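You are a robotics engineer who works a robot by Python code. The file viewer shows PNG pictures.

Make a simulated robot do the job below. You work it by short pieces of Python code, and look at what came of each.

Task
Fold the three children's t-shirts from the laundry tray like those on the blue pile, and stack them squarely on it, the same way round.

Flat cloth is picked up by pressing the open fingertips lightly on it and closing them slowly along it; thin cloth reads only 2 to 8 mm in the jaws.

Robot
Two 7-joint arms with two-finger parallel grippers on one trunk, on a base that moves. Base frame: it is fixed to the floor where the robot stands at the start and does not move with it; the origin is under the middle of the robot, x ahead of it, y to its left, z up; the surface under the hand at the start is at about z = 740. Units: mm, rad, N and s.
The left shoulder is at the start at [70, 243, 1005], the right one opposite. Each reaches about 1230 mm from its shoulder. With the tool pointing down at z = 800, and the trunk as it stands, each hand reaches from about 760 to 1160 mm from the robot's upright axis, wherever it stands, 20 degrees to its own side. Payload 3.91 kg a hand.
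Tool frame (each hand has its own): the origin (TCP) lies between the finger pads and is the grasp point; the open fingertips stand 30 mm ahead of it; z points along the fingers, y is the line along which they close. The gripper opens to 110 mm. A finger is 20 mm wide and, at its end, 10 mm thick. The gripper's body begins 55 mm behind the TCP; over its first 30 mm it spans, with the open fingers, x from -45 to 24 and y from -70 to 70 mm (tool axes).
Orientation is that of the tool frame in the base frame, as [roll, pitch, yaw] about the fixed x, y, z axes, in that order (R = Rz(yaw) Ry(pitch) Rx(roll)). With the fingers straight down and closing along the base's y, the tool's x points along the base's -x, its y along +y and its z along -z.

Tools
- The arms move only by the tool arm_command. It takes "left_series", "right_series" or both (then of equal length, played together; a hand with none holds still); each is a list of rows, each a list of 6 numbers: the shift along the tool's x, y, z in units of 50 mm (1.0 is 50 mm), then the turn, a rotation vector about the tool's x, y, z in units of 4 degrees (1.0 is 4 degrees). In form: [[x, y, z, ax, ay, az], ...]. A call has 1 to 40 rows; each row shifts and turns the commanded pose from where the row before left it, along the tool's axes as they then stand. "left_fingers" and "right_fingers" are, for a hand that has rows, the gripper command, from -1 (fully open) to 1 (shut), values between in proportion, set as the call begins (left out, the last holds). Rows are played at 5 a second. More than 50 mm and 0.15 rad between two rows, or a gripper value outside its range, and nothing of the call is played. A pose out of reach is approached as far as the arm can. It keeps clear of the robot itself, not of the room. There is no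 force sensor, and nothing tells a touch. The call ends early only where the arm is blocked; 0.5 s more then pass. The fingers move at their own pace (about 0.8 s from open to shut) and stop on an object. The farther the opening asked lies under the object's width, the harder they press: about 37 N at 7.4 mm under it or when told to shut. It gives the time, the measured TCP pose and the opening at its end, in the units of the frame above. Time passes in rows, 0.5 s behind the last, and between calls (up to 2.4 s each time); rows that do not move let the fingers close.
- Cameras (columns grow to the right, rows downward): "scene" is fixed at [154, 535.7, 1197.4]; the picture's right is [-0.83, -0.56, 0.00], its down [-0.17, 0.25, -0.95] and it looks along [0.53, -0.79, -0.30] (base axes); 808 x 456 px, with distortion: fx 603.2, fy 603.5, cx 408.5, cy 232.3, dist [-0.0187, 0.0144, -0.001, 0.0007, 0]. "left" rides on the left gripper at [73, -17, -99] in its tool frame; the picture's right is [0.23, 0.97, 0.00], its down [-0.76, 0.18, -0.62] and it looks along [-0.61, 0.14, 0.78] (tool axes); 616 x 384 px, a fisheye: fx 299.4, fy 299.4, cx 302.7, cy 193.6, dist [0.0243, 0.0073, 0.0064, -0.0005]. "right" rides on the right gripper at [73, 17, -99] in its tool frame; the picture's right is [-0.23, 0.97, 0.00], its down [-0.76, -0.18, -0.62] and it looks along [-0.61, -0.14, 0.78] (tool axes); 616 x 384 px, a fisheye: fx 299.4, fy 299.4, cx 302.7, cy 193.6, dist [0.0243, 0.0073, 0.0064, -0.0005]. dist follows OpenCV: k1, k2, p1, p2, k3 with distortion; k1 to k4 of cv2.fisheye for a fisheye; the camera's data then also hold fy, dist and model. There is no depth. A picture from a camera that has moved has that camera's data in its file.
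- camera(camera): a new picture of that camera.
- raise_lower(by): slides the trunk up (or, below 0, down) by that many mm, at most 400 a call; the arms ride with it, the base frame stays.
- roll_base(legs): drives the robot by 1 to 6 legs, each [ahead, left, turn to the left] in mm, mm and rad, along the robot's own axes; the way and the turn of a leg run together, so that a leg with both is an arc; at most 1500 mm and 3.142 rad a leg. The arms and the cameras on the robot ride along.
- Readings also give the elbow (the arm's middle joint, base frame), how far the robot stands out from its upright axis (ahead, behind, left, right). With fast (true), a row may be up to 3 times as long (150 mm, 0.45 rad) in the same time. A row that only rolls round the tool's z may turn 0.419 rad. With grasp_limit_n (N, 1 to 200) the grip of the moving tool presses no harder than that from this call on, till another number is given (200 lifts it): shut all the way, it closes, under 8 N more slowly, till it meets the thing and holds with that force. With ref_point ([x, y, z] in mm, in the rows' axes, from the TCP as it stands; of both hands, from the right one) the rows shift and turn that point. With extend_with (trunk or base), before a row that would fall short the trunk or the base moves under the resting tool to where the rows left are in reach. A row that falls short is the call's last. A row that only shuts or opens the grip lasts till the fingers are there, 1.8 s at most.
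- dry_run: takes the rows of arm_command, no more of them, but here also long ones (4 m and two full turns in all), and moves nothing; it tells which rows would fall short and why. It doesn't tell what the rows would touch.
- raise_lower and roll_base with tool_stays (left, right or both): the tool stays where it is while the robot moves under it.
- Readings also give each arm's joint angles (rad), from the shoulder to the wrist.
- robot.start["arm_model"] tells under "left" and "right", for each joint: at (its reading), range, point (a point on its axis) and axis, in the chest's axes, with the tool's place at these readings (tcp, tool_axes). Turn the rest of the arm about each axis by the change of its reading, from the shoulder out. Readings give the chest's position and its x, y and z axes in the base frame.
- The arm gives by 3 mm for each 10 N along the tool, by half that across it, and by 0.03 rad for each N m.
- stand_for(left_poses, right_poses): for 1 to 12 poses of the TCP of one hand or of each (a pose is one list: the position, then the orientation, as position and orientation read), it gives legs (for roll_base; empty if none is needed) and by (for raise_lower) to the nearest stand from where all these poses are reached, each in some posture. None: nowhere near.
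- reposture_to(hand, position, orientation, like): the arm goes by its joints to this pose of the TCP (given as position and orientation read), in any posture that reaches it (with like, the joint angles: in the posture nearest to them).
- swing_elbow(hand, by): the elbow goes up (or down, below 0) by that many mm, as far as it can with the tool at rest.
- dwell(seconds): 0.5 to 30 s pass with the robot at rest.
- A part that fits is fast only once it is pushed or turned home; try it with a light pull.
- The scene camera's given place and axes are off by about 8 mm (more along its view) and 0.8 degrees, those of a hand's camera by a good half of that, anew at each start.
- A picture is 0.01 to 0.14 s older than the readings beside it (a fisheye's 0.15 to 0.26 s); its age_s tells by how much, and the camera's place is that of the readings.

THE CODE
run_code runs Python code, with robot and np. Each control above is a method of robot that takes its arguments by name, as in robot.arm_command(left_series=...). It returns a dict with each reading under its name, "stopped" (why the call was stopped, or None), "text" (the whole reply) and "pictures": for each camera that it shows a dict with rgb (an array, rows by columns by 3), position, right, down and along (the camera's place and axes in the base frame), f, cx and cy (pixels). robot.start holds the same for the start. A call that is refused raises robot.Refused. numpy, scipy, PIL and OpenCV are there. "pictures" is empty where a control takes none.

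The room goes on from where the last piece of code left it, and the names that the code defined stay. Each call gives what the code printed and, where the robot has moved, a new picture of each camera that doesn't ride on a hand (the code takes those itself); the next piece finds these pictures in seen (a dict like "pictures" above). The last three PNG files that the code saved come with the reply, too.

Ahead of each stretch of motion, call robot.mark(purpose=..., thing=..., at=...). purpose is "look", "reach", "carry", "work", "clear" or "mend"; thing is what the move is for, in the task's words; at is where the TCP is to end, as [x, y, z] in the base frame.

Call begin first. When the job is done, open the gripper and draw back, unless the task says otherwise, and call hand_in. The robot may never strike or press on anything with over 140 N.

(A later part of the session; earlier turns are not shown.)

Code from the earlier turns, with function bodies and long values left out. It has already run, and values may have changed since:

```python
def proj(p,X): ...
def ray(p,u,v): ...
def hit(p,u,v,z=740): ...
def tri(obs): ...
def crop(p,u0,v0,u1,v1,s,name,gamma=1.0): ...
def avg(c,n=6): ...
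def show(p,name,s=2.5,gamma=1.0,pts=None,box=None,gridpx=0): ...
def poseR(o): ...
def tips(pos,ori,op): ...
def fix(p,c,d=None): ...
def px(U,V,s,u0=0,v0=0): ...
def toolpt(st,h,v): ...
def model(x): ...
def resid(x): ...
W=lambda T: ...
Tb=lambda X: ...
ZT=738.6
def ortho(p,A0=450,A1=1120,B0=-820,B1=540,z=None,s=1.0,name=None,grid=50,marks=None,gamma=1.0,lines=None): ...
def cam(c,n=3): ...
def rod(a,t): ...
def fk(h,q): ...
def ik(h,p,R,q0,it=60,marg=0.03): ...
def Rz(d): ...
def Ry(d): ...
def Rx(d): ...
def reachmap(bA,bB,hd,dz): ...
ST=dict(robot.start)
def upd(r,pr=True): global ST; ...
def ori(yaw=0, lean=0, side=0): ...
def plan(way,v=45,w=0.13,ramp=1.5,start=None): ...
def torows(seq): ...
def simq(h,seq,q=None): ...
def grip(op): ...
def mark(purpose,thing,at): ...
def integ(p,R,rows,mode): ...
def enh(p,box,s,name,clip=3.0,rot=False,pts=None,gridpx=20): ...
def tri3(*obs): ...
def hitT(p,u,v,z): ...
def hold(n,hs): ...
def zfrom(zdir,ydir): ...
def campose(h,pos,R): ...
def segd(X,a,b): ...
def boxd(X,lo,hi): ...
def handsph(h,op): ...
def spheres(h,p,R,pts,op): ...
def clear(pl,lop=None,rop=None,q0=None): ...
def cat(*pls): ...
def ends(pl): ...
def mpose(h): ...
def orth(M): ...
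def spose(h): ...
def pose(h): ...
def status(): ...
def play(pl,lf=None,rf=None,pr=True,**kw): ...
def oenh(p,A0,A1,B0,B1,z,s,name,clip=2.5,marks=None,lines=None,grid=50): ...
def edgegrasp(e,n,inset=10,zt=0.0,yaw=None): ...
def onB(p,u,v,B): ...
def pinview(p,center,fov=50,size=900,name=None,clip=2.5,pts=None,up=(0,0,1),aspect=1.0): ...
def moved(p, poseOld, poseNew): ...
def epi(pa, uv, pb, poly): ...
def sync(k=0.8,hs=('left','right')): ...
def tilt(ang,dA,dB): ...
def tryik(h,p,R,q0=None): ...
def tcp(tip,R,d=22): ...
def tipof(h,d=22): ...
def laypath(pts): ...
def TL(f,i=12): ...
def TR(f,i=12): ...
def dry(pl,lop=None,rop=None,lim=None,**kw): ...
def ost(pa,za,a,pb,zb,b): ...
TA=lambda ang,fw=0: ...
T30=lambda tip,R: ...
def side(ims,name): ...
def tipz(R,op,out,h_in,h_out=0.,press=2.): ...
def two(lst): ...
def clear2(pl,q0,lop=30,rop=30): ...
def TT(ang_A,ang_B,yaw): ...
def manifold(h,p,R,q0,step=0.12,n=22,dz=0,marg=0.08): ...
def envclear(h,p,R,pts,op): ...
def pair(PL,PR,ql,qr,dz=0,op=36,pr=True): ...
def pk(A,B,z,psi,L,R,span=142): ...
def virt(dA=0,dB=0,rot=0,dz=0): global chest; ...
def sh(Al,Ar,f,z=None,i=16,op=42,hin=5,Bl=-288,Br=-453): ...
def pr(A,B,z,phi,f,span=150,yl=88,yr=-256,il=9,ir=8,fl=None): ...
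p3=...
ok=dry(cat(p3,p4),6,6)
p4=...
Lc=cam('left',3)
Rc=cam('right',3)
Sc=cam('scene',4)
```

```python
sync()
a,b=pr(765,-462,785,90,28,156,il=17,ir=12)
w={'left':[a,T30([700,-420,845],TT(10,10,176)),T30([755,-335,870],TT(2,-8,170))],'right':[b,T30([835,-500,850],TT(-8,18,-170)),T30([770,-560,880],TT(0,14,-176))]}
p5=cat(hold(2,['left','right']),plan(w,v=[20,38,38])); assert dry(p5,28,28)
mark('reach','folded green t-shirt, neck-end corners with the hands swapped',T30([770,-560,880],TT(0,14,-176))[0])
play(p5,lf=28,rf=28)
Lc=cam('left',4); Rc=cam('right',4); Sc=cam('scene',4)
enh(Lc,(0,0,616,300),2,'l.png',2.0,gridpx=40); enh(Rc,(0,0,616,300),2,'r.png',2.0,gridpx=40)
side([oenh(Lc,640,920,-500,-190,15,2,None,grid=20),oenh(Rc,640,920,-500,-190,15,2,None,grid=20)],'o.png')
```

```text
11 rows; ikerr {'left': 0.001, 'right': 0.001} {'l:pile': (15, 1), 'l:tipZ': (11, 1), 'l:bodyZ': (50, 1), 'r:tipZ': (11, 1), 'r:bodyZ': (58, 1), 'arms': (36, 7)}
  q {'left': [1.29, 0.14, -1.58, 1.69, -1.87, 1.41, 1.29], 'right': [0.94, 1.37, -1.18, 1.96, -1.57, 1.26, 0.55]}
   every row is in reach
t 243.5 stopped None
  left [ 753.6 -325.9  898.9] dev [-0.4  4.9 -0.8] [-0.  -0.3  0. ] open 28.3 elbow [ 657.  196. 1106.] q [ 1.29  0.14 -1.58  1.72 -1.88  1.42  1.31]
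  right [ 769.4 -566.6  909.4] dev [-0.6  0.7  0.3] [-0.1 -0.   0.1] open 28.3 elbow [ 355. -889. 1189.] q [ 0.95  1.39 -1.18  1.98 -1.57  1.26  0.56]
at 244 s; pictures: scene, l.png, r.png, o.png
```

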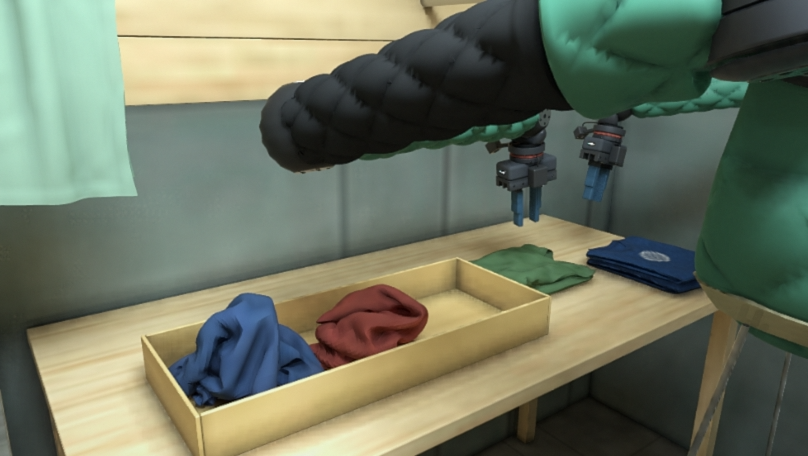

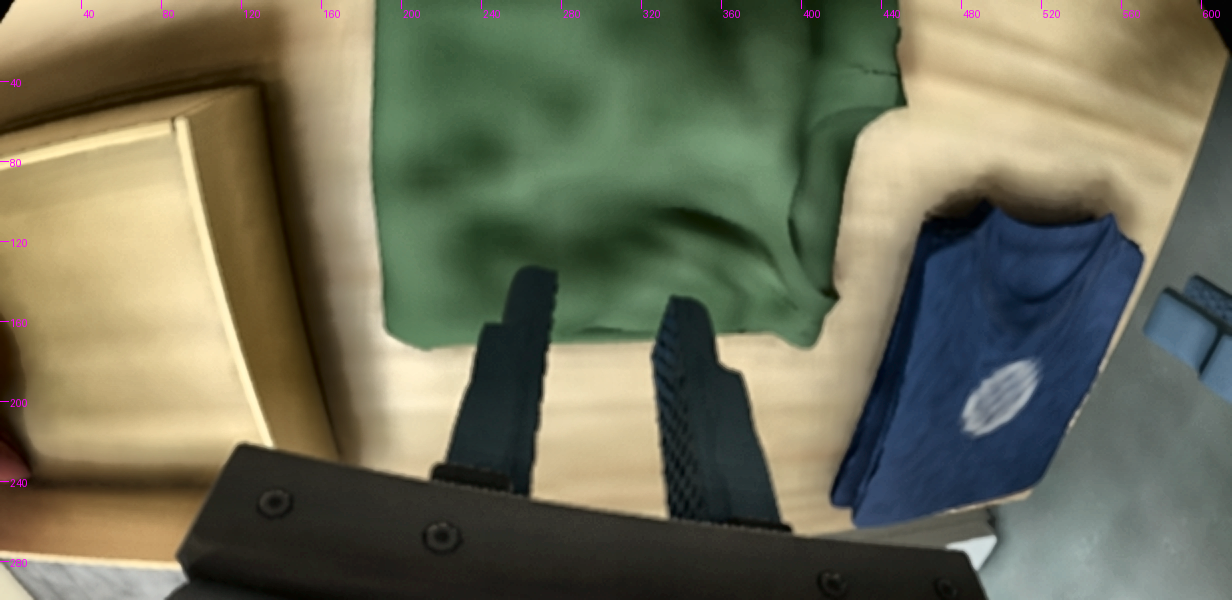

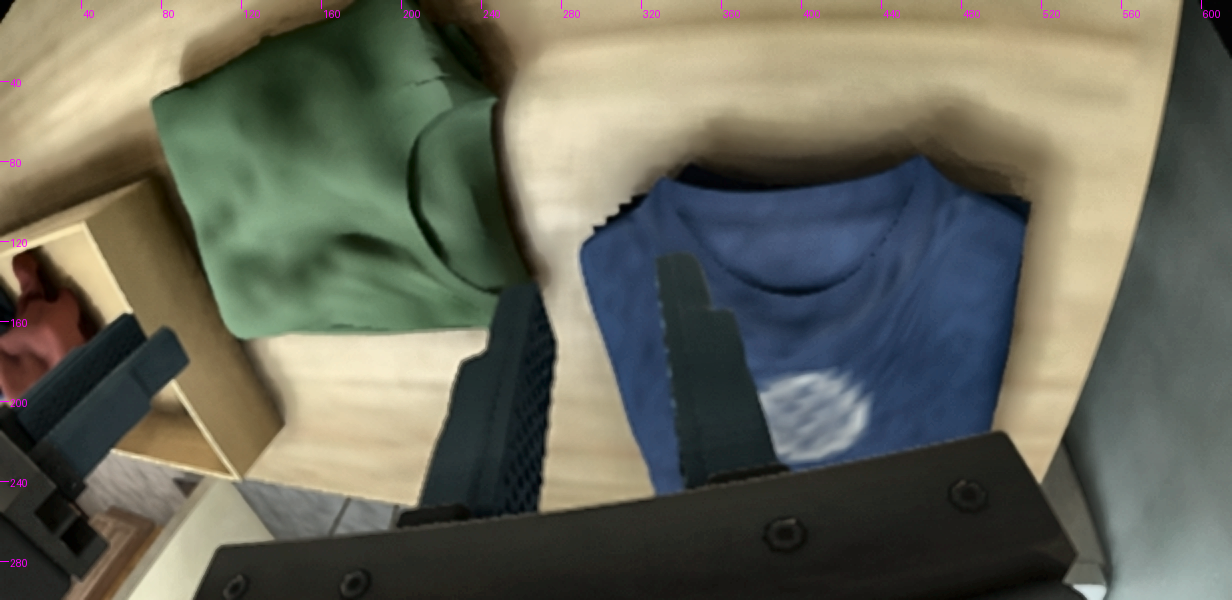

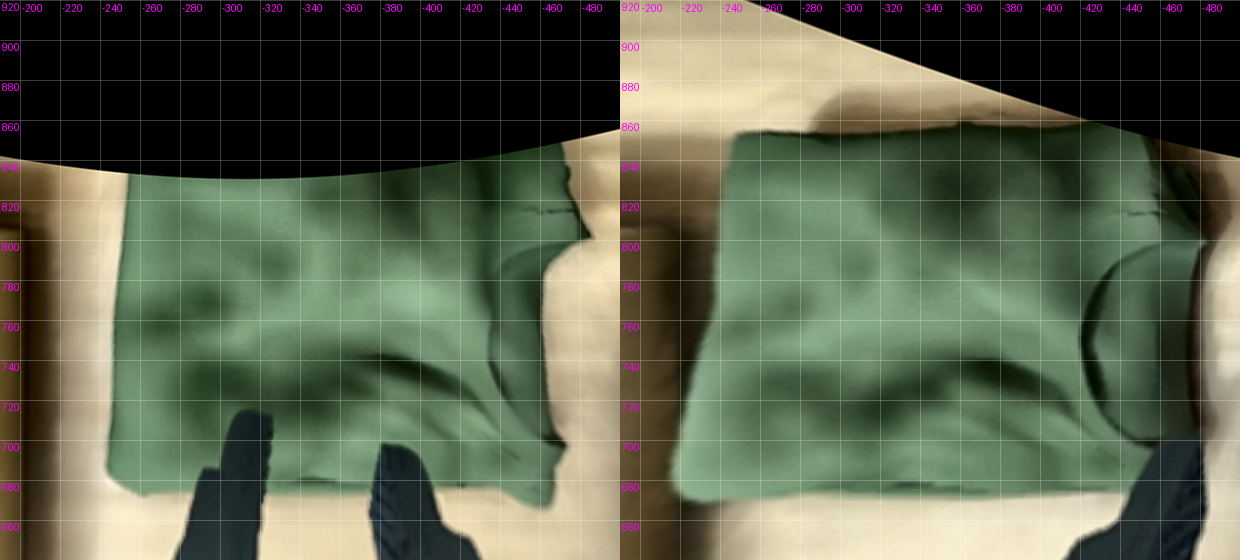

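```python
sync()
def pr2(A,B,z,phi,f,span=150,yl=256,yr=-90,il=8,ir=10):
    """phi -90: left far, right near; phi 0: neck far. f>0: fingers point toward the fold"""
    Z=Rz(phi); d=Z@np.array([0,span/2,0]); M=np.array([A,B,z],float)
    return T30(M+d,Z@TL(-f,il)@ori(yl)),T30(M-d,Z@TR(-f,ir)@ori(yr))
a,b=pr2(764,-458,800,-90,14,148)
w={'left':[T30([825,-390,850],TT(-6,4,168)),a],'right':[T30([700,-530,850],TT(8,14,-180)),b]}
p6=plan(w,v=[38,30]); ok=dry(p6,42,42)
a,b=pr2(764,-458,746,-90,14,148)
p7=plan(two([(a,b)]),start=ends(p6))
def final(zt,Bc=-607,A0=528,L=197):
    return [pr2(A0,Bc,zt+L+22,0,0,152,yl=250,il=12),pr2(A0+4,Bc,zt+L,0,3,152,yl=250,il=12),pr2(A0+60,Bc,zt+L-52,0,10,154,yl=250,il=12),pr2(A0+130,Bc,zt+L-115,0,20,155,yl=250,il=12),pr2(A0+185,Bc,zt+40,0,28,155,yl=250,il=12),pr2(A0+203,Bc,zt+20,0,32,155,yl=250,il=12)]
p8=plan(two([pr2(764,-440,820,-90,10),pr2(755,-420,930,-85,4),pr2(700,-480,1000,-50,0),pr2(600,-570,1005,-12,0,il=11)]+final(ZT+33)),start=ends(p7),v=32,w=.12)
print(dry(cat(p6,p7,p8),6,6))
if ok:
    play(p6,lf=42,rf=42)
    Lc=cam('left',4); Rc=cam('right',4)
    side([enh(Lc,(180,0,420,240),2.6,None,2.0),enh(Rc,(180,0,420,240),2.6,None,2.0)],'l.png')
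    side([oenh(Lc,720,900,-510,-350,10,3.6,None,grid=20),oenh(Rc,630,810,-510,-350,10,3.6,None,grid=20)],'o.png')
    print(Tb(Lc['position']),Tb(Rc['position']))
```

```text
8 rows; ikerr {'left': 0.0, 'right': 0.001} {'l:tipZ': (55, 8), 'r:pile': (29, 7), 'r:tipZ': (54, 8), 'arms': (26, 7)}
  q {'left': [1.29, -0.37, -1.7, 0.84, -1.72, 1.66, 0.9], 'right': [0.81, 1.35, -1.28, 2.2, -1.98, 1.0, 0.97]}
   every row is in reach
43 rows; ikerr {'left': 0.001, 'right': 0.001} {'l:rail': (18, 23), 'l:pile': (11, 43), 'l:tipZ': (4, 11), 'r:rwall': (113, 36), 'r:pile': (12, 43), 'r:tipZ': (4, 11), 'arms': (26, 7)}
  q {'left': [0.95, -0.33, -1.21, 0.95, -1.78, 1.71, 2.33], 'right': [0.95, 1.27, -1.32, 1.56, -1.39, 1.69, -1.22]}
   every row is in reach
   TOO CLOSE {'l:rail': 18}
False
t 246.2 stopped None
  left [ 842.4 -468.7  828.3] dev [ 0.3 -3.4 -0.5] [-0.2  0.   0.2] open 42.4 elbow [ 637.  -69. 1115.] q [ 1.3  -0.36 -1.69  0.88 -1.72  1.66  0.93]
  right [ 685.6 -466.7  828.4] dev [ 0.8 -1.5 -0.3] [-0.1 -0.   0.2] open 42.2 elbow [ 347. -886. 1165.] q [ 0.84  1.37 -1.3   2.22 -1.99  1.    0.98]
[ 934.853 -493.883  912.978] [ 740.98  -510.182  931.079]
at 246 s; pictures: scene, l.png, o.png
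```

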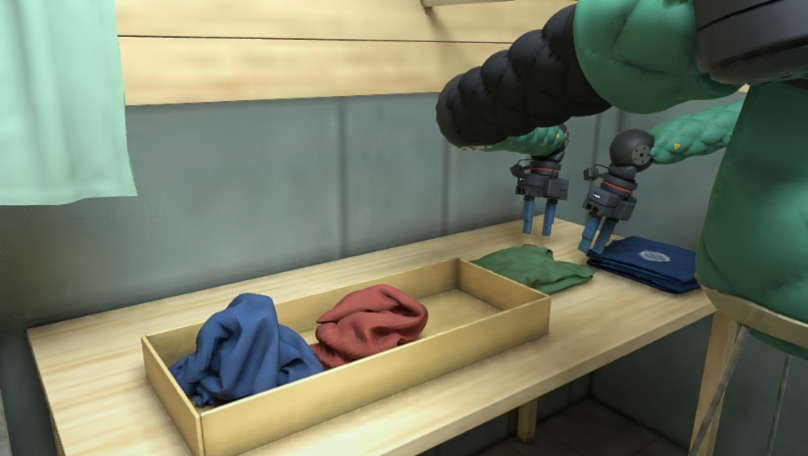

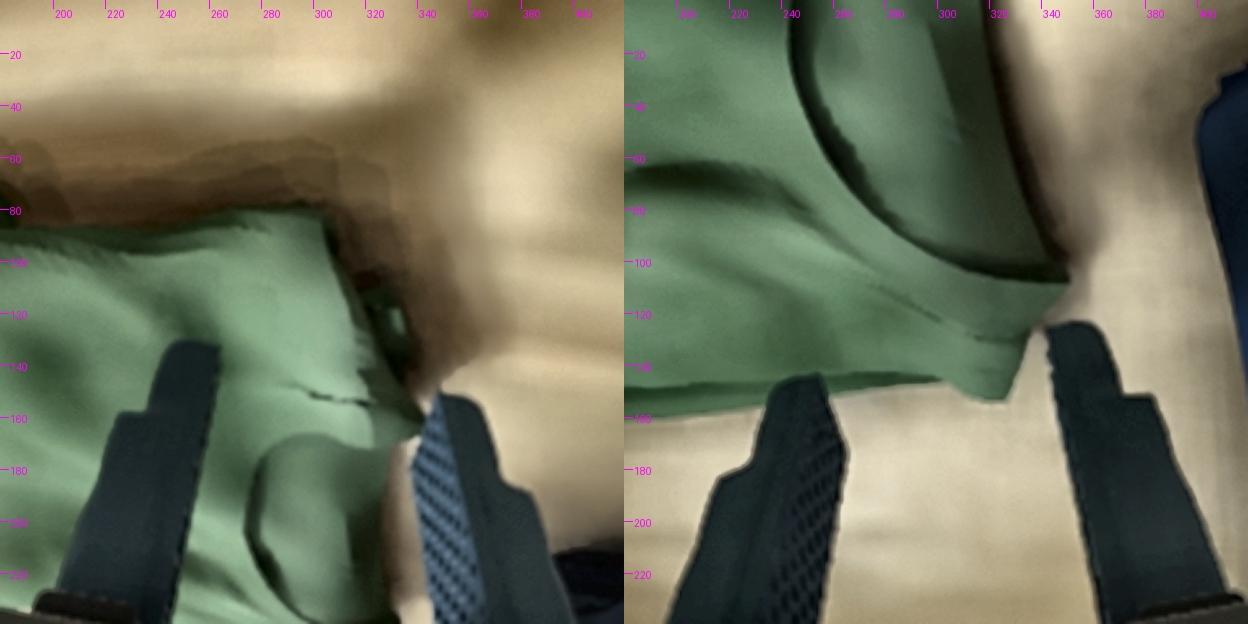

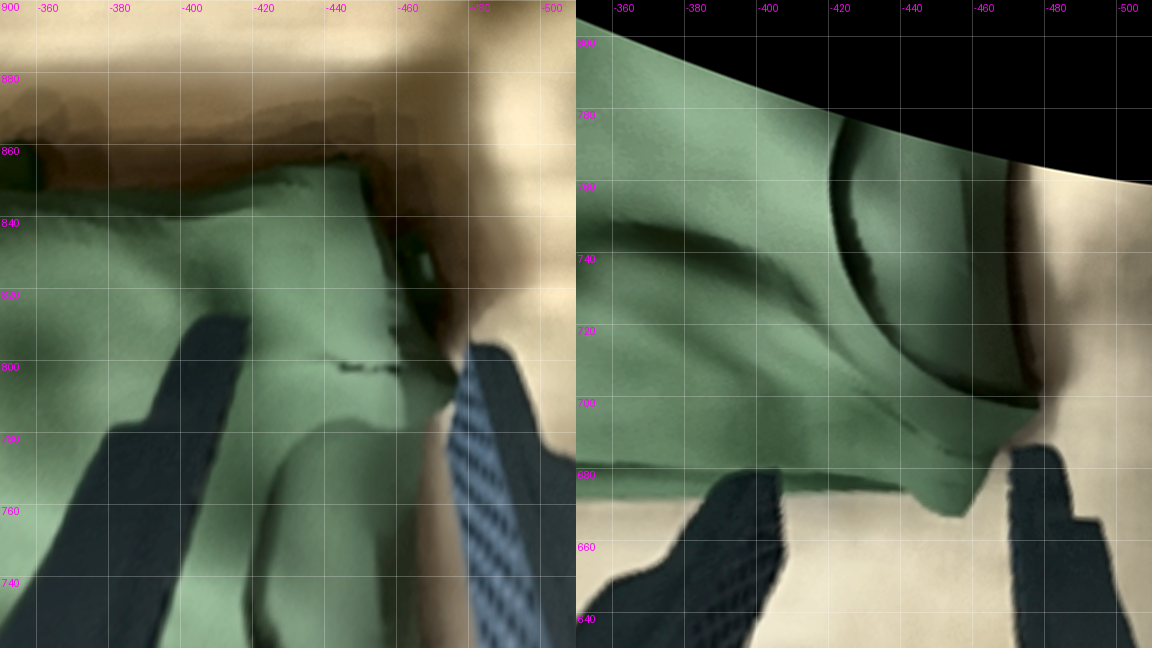

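```python
sync()
a,b=pr2(759.5,-456,746,-90,14,147); RLn,RRn=a[1],b[1]
gl=np.array([833,-456,tipz(RLn,46,(0,-1),11)]); gr=np.array([686,-455,tipz(RRn,46,(0,-1),11)])
p7=plan({'left':[T30(gl+[0,0,25],RLn),T30(gl,RLn)],'right':[T30(gr+[0,0,25],RRn),T30(gr,RRn)]},v=[22,15]); assert dry(p7,46,46)
mark('reach','folded green t-shirt, neck-end corners',T30(gr,RRn)[0])
play(p7,lf=46,rf=46)
Lc=cam('left',3); Rc=cam('right',3)
side([enh(Lc,(180,0,420,240),2.6,None,2.0),enh(Rc,(180,0,420,240),2.6,None,2.0)],'l0.png')
```

```text
5 rows; ikerr {'left': 0.001, 'right': 0.001} {'l:pile': (56, 5), 'l:tipZ': (0, 5), 'r:pile': (5, 5), 'r:tipZ': (-1, 5), 'arms': (30, 1)}
  q {'left': [1.23, -0.38, -1.73, 0.79, -1.75, 1.6, 0.88], 'right': [0.78, 1.32, -1.34, 2.15, -2.06, 0.94, 1.0]}
   every row is in reach
t 247.5 stopped None
  left [ 833.9 -462.7  776.3] dev [-3.3  0.5  2.8] [-0.4 -0.   0.2] open 46.1 elbow [ 628.  -75. 1087.] q [ 1.24 -0.36 -1.73  0.85 -1.75  1.61  0.92]
  right [ 679.2 -461.8  778.8] dev [-1.6  0.4  4.8] [-0.2 -0.1  0.2] open 45.7 elbow [ 359. -877. 1138.] q [ 0.77  1.33 -1.33  2.18 -2.07  0.95  1.  ]
at 248 s; pictures: scene, l0.png
```

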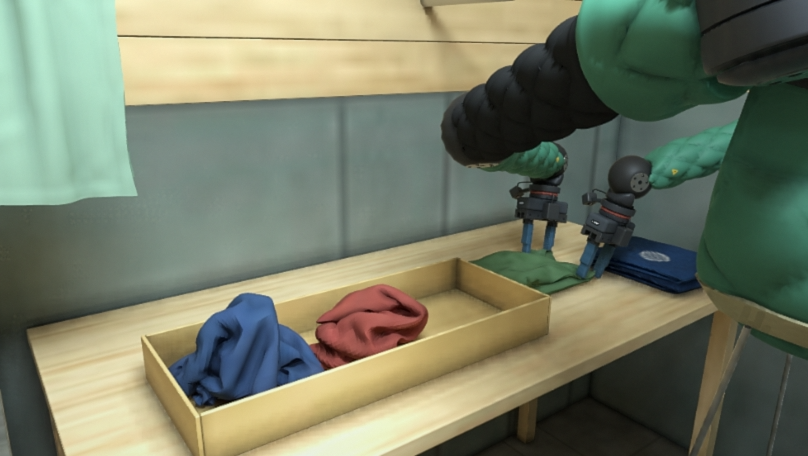

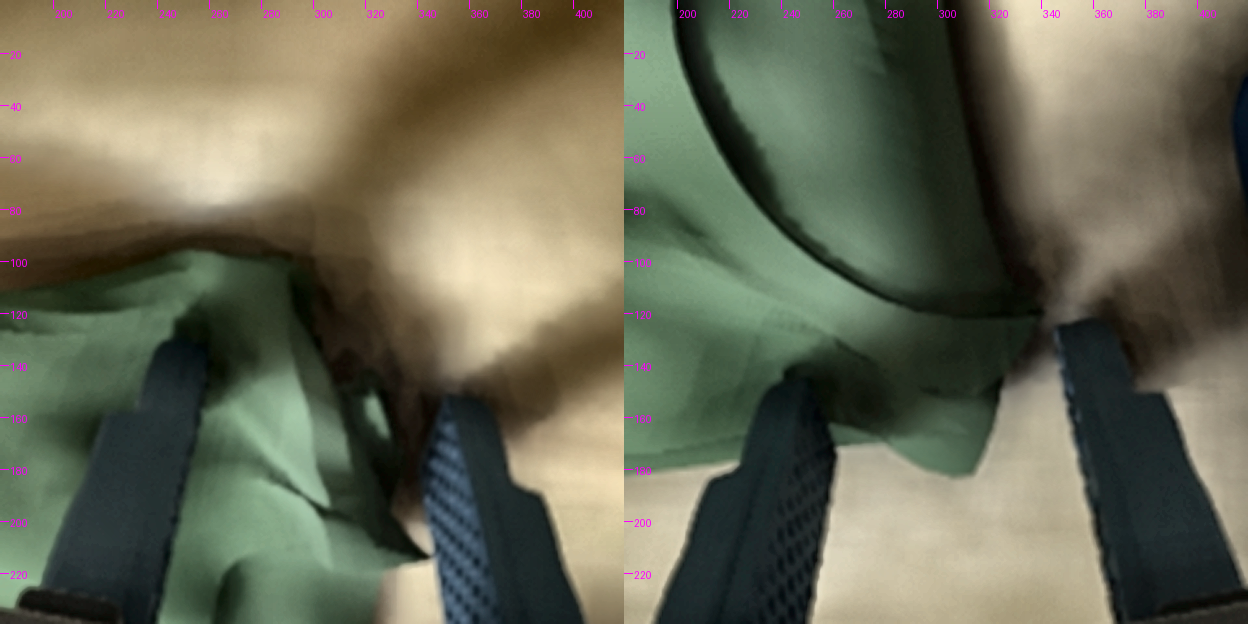

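```python
mark('carry','folded green t-shirt, onto the blue pile',T30([731,-607,792],ori(0))[0])
play(hold(2,['left','right']),lf=0,rf=0)
p2=plan(two([pr2(759.5,-454,770,-90,14,147),pr2(759,-436,825,-90,10,149)]),v=[20,30]); ok=dry(p2,8,8)
if ok and min(ST['left_opening'],ST['right_opening'])>2: play(p2)
Lc=cam('left',4); Rc=cam('right',4)
side([enh(Lc,(180,0,420,240),2.6,None,2.0),enh(Rc,(180,0,420,240),2.6,None,2.0)],'l.png')
Sc=cam('scene',4); enh(Sc,(460,200,640,310),6,'s.png',2.5)
```

```text
t 252.9 stopped None
  left [ 834.1 -464.2  776.8] dev [-3.  -1.   3.3] [ 0.3 -0.1 -0.1] open 4.9 elbow [ 626.  -75. 1090.] q [ 1.24 -0.37 -1.74  0.84 -1.75  1.61  0.92]
  right [ 679.2 -462.7  777.4] dev [-1.7 -0.5  3.4] [0.1 0.2 0.1] open 7.3 elbow [ 360. -877. 1138.] q [ 0.77  1.33 -1.32  2.17 -2.06  0.94  1.  ]
5 rows; ikerr {'left': 0.001, 'right': 0.0} {'l:tipZ': (11, 1), 'r:pile': (25, 1), 'r:tipZ': (11, 1), 'arms': (30, 2)}
  q {'left': [1.31, -0.26, -1.66, 1.01, -1.7, 1.64, 0.96], 'right': [0.86, 1.31, -1.28, 2.26, -2.03, 1.14, 1.07]}
   every row is in reach
t 255.3 stopped None
  left [ 834.6 -441.2  854.2] dev [-3.1 -0.1 -0.1] [ 0.2 -0.1  0.1] open 4.5 elbow [ 656.  -17. 1124.] q [ 1.32 -0.25 -1.66  1.05 -1.7   1.64  1.  ]
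  right [ 677.4 -440.   854.5] dev [-1.9  1.1  0.4] [-0.  -0.   0.1] open 6.5 elbow [ 370. -876. 1158.] q [ 0.87  1.33 -1.28  2.28 -2.04  1.14  1.09]
at 256 s; pictures: scene, l.png, s.png
```

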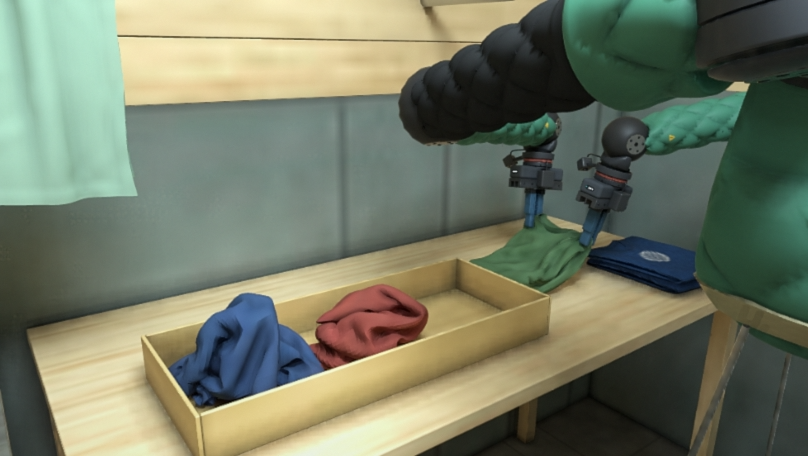

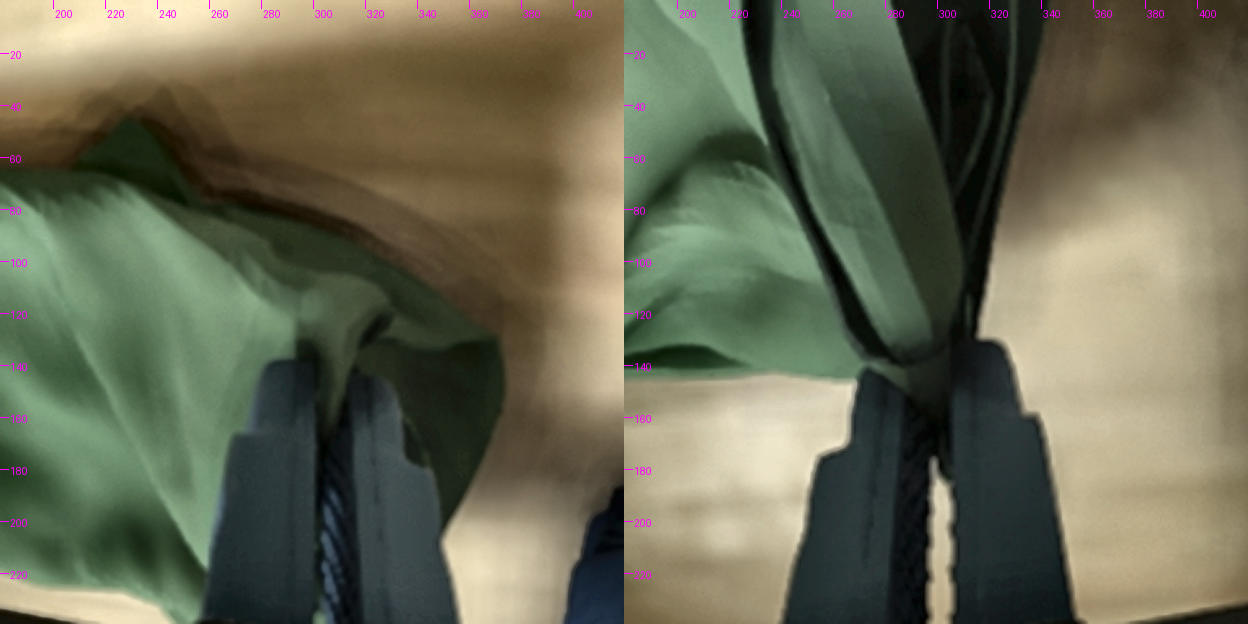

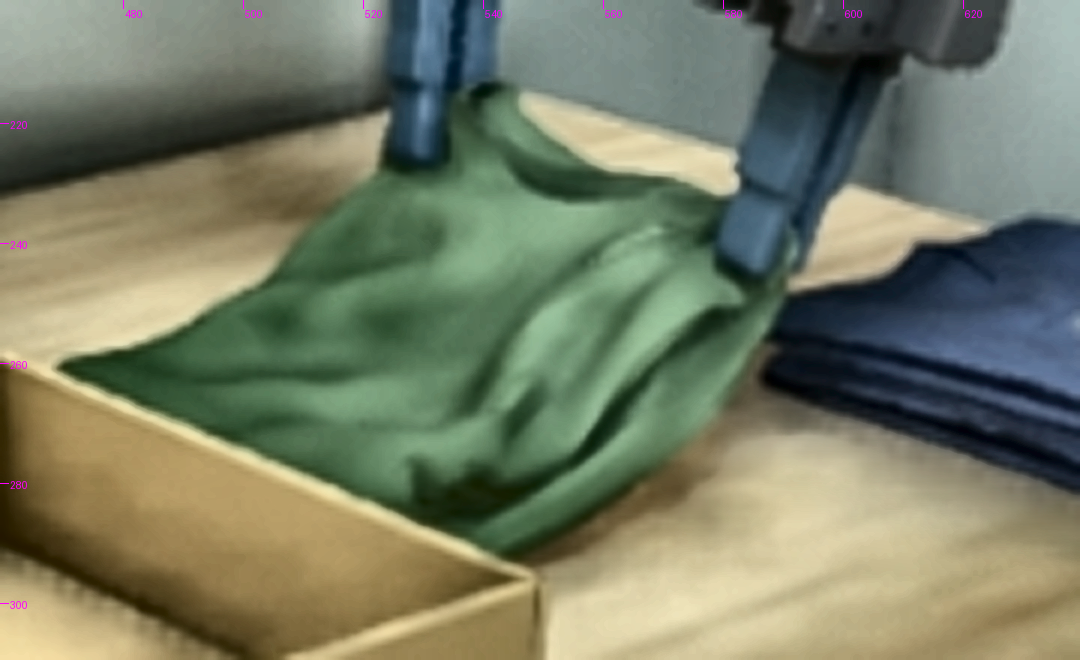

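```python
sync()
PT=ZT+33
hang=pr2(530,-618,PT+218,0,0,150,yl=250,il=12)
p8=plan(two([pr2(745,-430,920,-82,4,149),pr2(690,-500,985,-50,0,149,il=10),pr2(600,-585,992,-14,0,150,yl=252,il=11),hang]),v=[32,32,30,24],w=.11)
ok=dry(p8,6,6)
if ok: play(p8)
```

```text
20 rows; ikerr {'left': 0.001, 'right': 0.001} {'l:rail': (38, 9), 'r:rwall': (115, 11), 'arms': (32, 1)}
  q {'left': [1.03, -0.29, -1.33, 1.78, -2.1, 1.83, 3.0], 'right': [1.04, 1.99, -1.3, 2.31, -1.4, 1.2, -1.18]}
   every row is in reach
t 260.0 stopped None
  left [ 530.4 -536.8 1019. ] dev [ 0.4 -0.   0.1] [-0.2  0.1  0.2] open 4.3 elbow [ 608.  -38. 1012.] q [ 1.05 -0.29 -1.34  1.79 -2.08  1.8   3.02]
  right [ 532.5 -697.6 1021. ] dev [2.5 0.6 1.9] [ 0.1 -0.   0. ] open 6.0 elbow [  79. -894. 1360.] q [ 1.04  2.   -1.29  2.32 -1.4   1.2  -1.18]
at 260 s; pictures: scene
```

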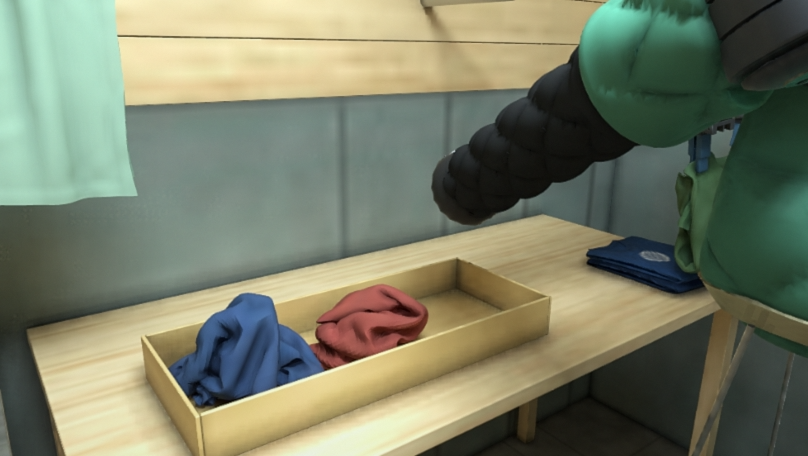

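```python
Lc=cam('left',3); Rc=cam('right',3); Sc=cam('scene',4)
enh(Sc,(560,110,760,320),4.5,'s.png',2.5)
enh(Lc,(0,0,616,300),2,'l.png',2.0,gridpx=40); enh(Rc,(0,0,616,300),2,'r.png',2.0,gridpx=40)
```

```text
at 262 s; pictures: s.png, l.png, r.png
```

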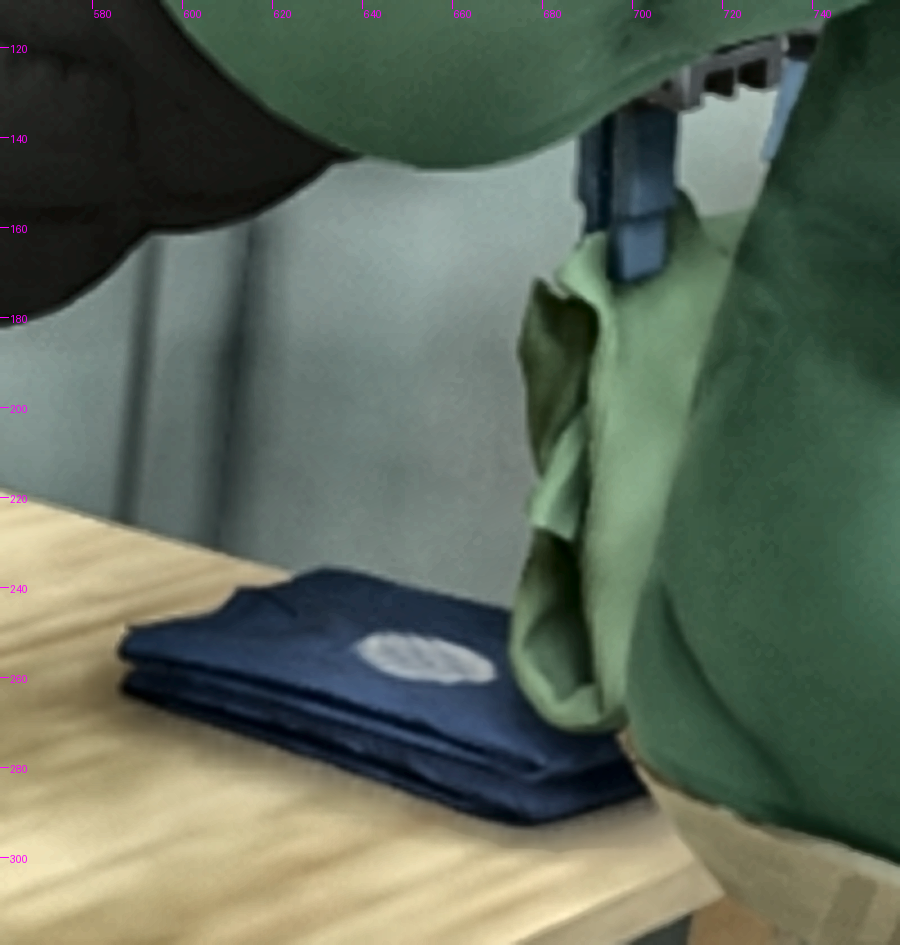

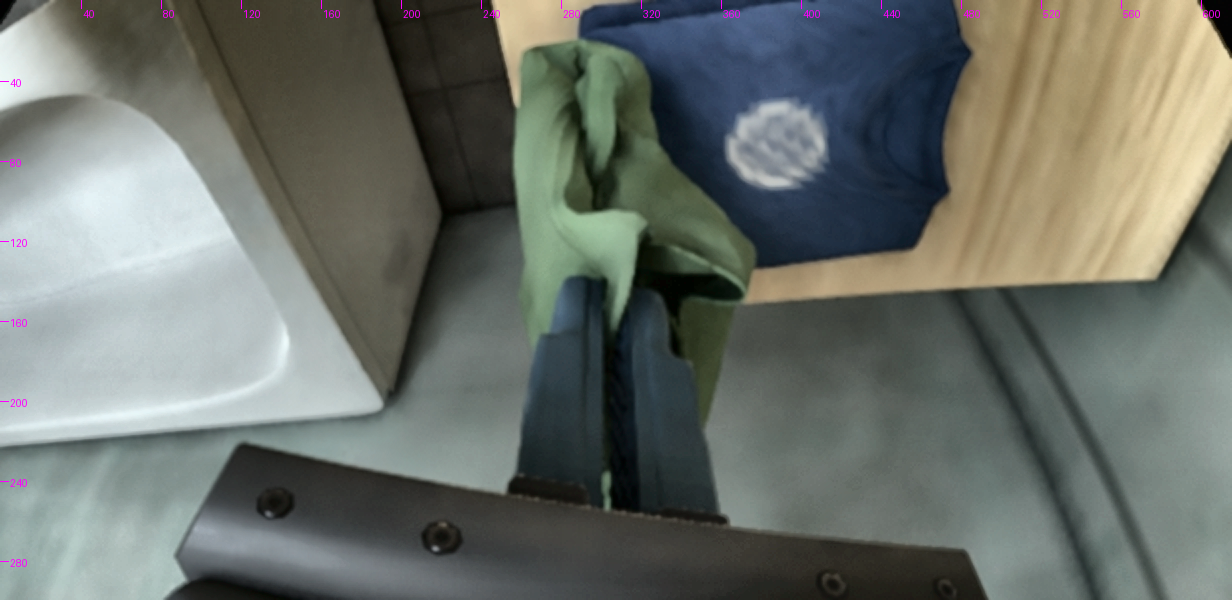

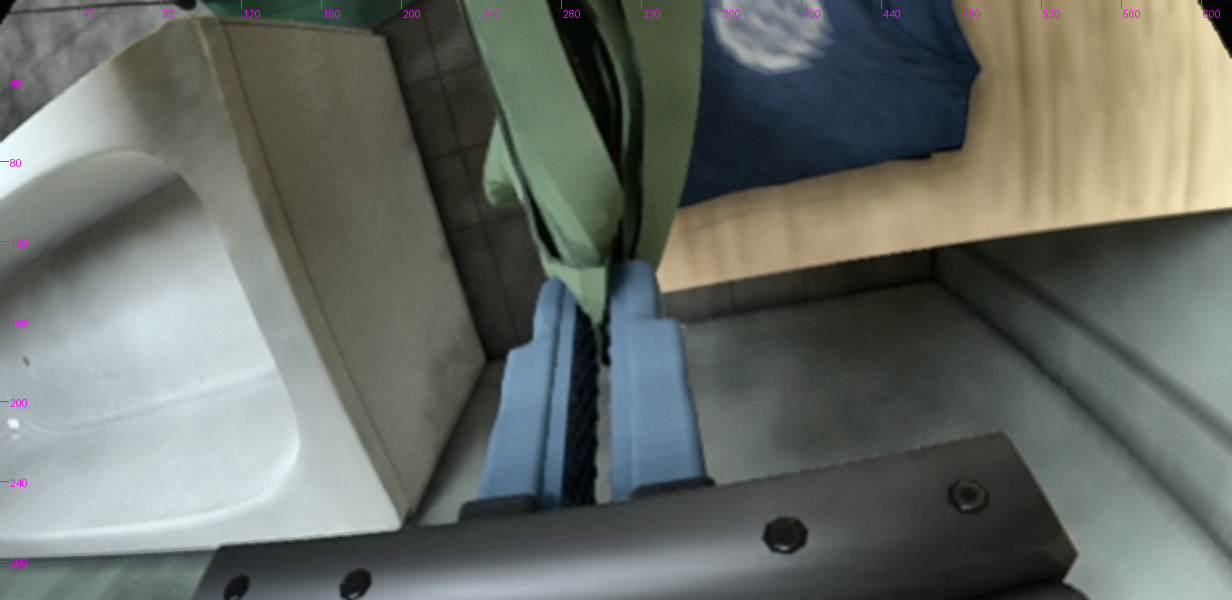

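```python
print(tri3((Lc,287,20),(Sc,689,271)),tri3((Lc,261,26),(Sc,697,255)))
print('pile corner',hitT(Lc,290,4,PT).round(0),hitT(Sc,680,280,PT).round(0))
print('sleeve',tri3((Lc,294,36),(Sc,686,228)))
print([hitT(Lc,u,v,PT).round(0).tolist() for u,v in((476,12),(485,27),(473,96),(457,122),(380,133))])
```

```text
(array([ 518.5, -535.4,  795. ]), array([2.8, 2.8])) (array([ 499.9, -523.4,  835.5]), array([0.4, 0.4]))
pile corner [ 525. -523.  772.] [ 532. -538.  772.]
sleeve (array([ 529.1, -521.1,  881.4]), array([1.6, 1.6]))
[[738.0, -538.0, 772.0], [754.0, -557.0, 772.0], [761.0, -659.0, 772.0], [746.0, -705.0, 772.0], [627.0, -717.0, 772.0]]
at 262 s; pictures: none, as the robot has not moved
```

```python
sync()
def lay(PT,A0,B0,B1,Lh,Le,span=151,yl=248):
    return [pr2(A0,B0,PT+Lh,0,2,span,yl=yl,il=12),pr2(A0+50,B0+(B1-B0)*.25,PT+Lh-46,0,10,span+1,yl=yl,il=12),pr2(A0+118,B0+(B1-B0)*.6,PT+Lh-108,0,20,span+2,yl=250,il=12),
            pr2(A0+Le-18,B1,PT+42,0,29,span+3,yl=252,il=12),pr2(A0+Le,B1,PT+22,0,34,span+3,yl=252,il=12)]
p9=plan(two(lay(PT,537,-617,-612,194,186)),v=[20,28,28,24,16]); ok=dry(p9,6,6)
if ok:
    play(p9)
    Lc=cam('left',3); Rc=cam('right',3); Sc=cam('scene',4)
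    enh(Sc,(560,190,720,310),7,'s.png',2.5)
    enh(Lc,(0,0,616,300),2,'l.png',2.0,gridpx=40); enh(Rc,(0,0,616,300),2,'r.png',2.0,gridpx=40)
```

```text
14 rows; ikerr {'left': 0.0, 'right': 0.001} {'l:pile': (13, 14), 'l:tipZ': (48, 14), 'r:rwall': (110, 5), 'r:pile': (13, 14), 'r:tipZ': (48, 14), 'arms': (37, 2)}
  q {'left': [0.95, -0.34, -1.22, 0.93, -1.74, 1.71, 2.36], 'right': [0.95, 1.27, -1.32, 1.55, -1.38, 1.73, -1.22]}
   every row is in reach
t 265.6 stopped None
  left [ 742.  -529.3  818.9] dev [ 2.3 -0.2  1. ] [-0.1 -0.1 -0.1] open 4.2 elbow [585. -55. 983.] q [ 0.98 -0.32 -1.27  0.98 -1.69  1.68  2.4 ]
  right [ 739.8 -694.5  817.5] dev [ 0.1 -0.6 -0.5] [-0.1  0.   0. ] open 5.9 elbow [ 389. -870. 1157.] q [ 0.97  1.29 -1.34  1.59 -1.37  1.71 -1.21]
at 266 s; pictures: scene, s.png, l.png, r.png
```

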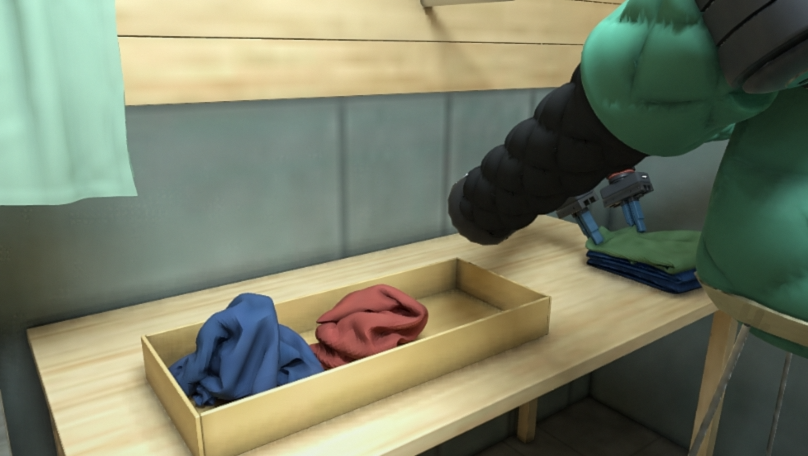

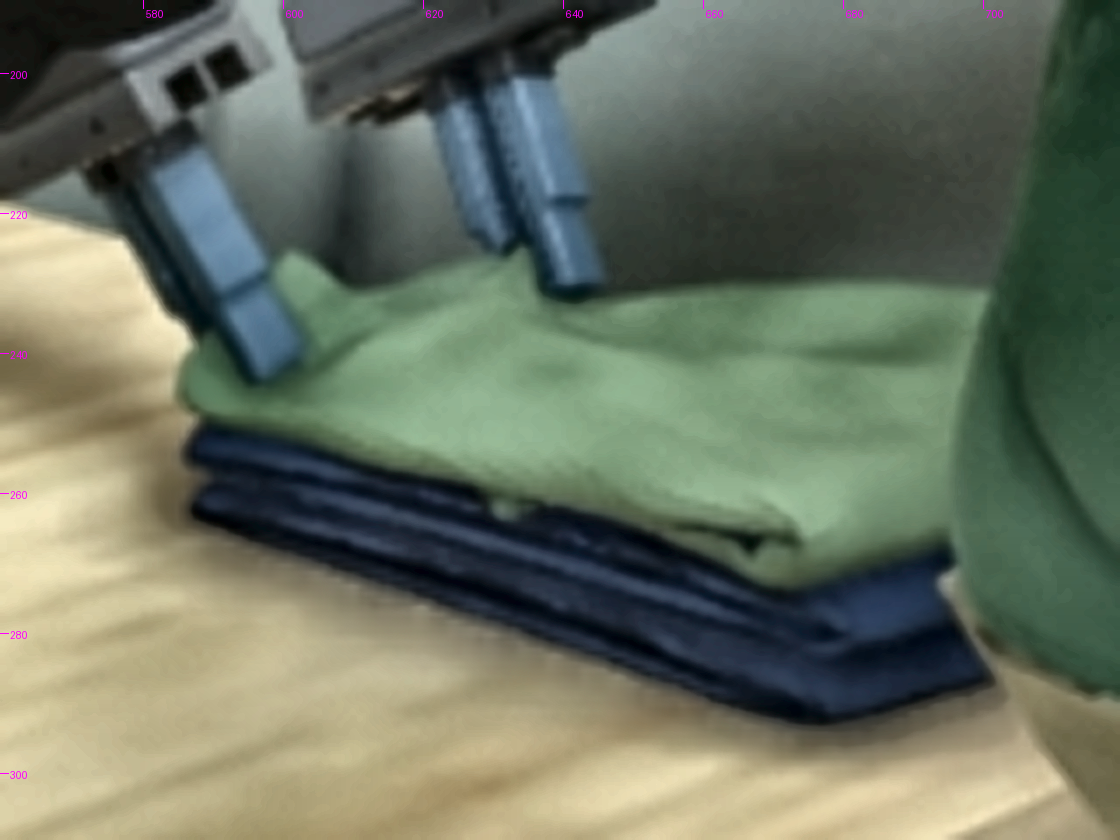

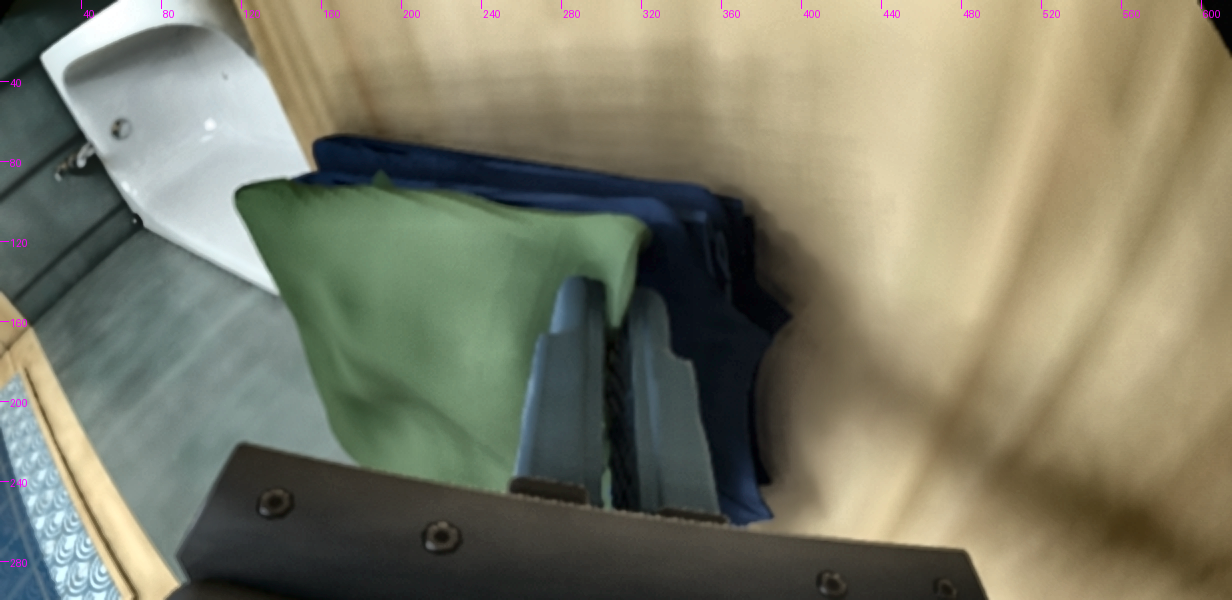

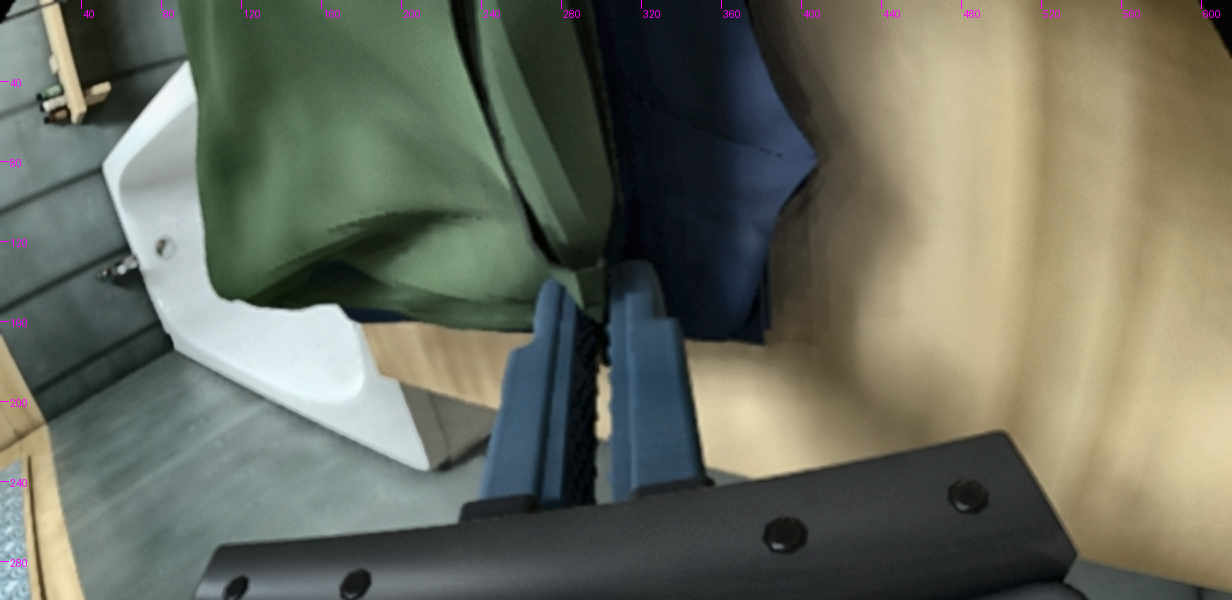

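```python
sync()
a,b=pr2(744,-612,PT+42,0,32,154,yl=252,il=12)
w={'left':[a,T30([750,-500,870],TT(-12,-10,235)),T30([720,-400,920],TT(0,-4,190))],'right':[b,T30([750,-680,880],TT(-14,8,-100)),T30([690,-625,940],TT(-6,3,-150))]}
p5=cat(hold(2,['left','right']),plan(w,v=[18,38,38])); assert dry(p5,28,28)
mark('clear','green t-shirt on the blue pile',T30([690,-625,940],TT(-6,3,-150))[0])
play(p5,lf=28,rf=28)
Lc=cam('left',4); Rc=cam('right',4); Sc=cam('scene',4)
enh(Sc,(560,190,720,310),7,'s.png',2.5); enh(Rc,(0,0,616,300),2,'r.png',2.0,gridpx=40)
box=[(521,-519),(521,-709),(752,-701),(752,-509),(521,-519)]
side([oenh(Lc,480,800,-760,-460,50,2,None,lines=[box]),oenh(Rc,480,800,-760,-460,50,2,None,lines=[box])],'o.png')
```

```text
17 rows; ikerr {'left': 0.001, 'right': 0.001} {'l:rail': (108, 17), 'l:pile': (9, 1), 'l:tipZ': (44, 1), 'r:pile': (6, 1), 'r:tipZ': (41, 1), 'arms': (38, 1)}
  q {'left': [1.23, -0.01, -1.44, 1.65, -1.9, 1.64, 1.69], 'right': [1.07, 1.52, -1.24, 2.09, -1.58, 1.49, 0.13]}
   every row is in reach
t 270.8 stopped None
  left [ 721.1 -397.7  948.6] dev [ 1.1  0.2 -1.3] [-0.1  0.1  0. ] open 28.2 elbow [ 659.  117. 1085.] q [ 1.25 -0.   -1.46  1.67 -1.89  1.64  1.71]
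  right [ 692.3 -626.3  973.8] dev [-0.8  0.3  4. ] [-0.1  0.   0. ] open 28.2 elbow [ 293. -907. 1237.] q [ 1.02  1.54 -1.19  2.11 -1.57  1.49  0.13]
at 271 s; pictures: scene, s.png, r.png, o.png
```

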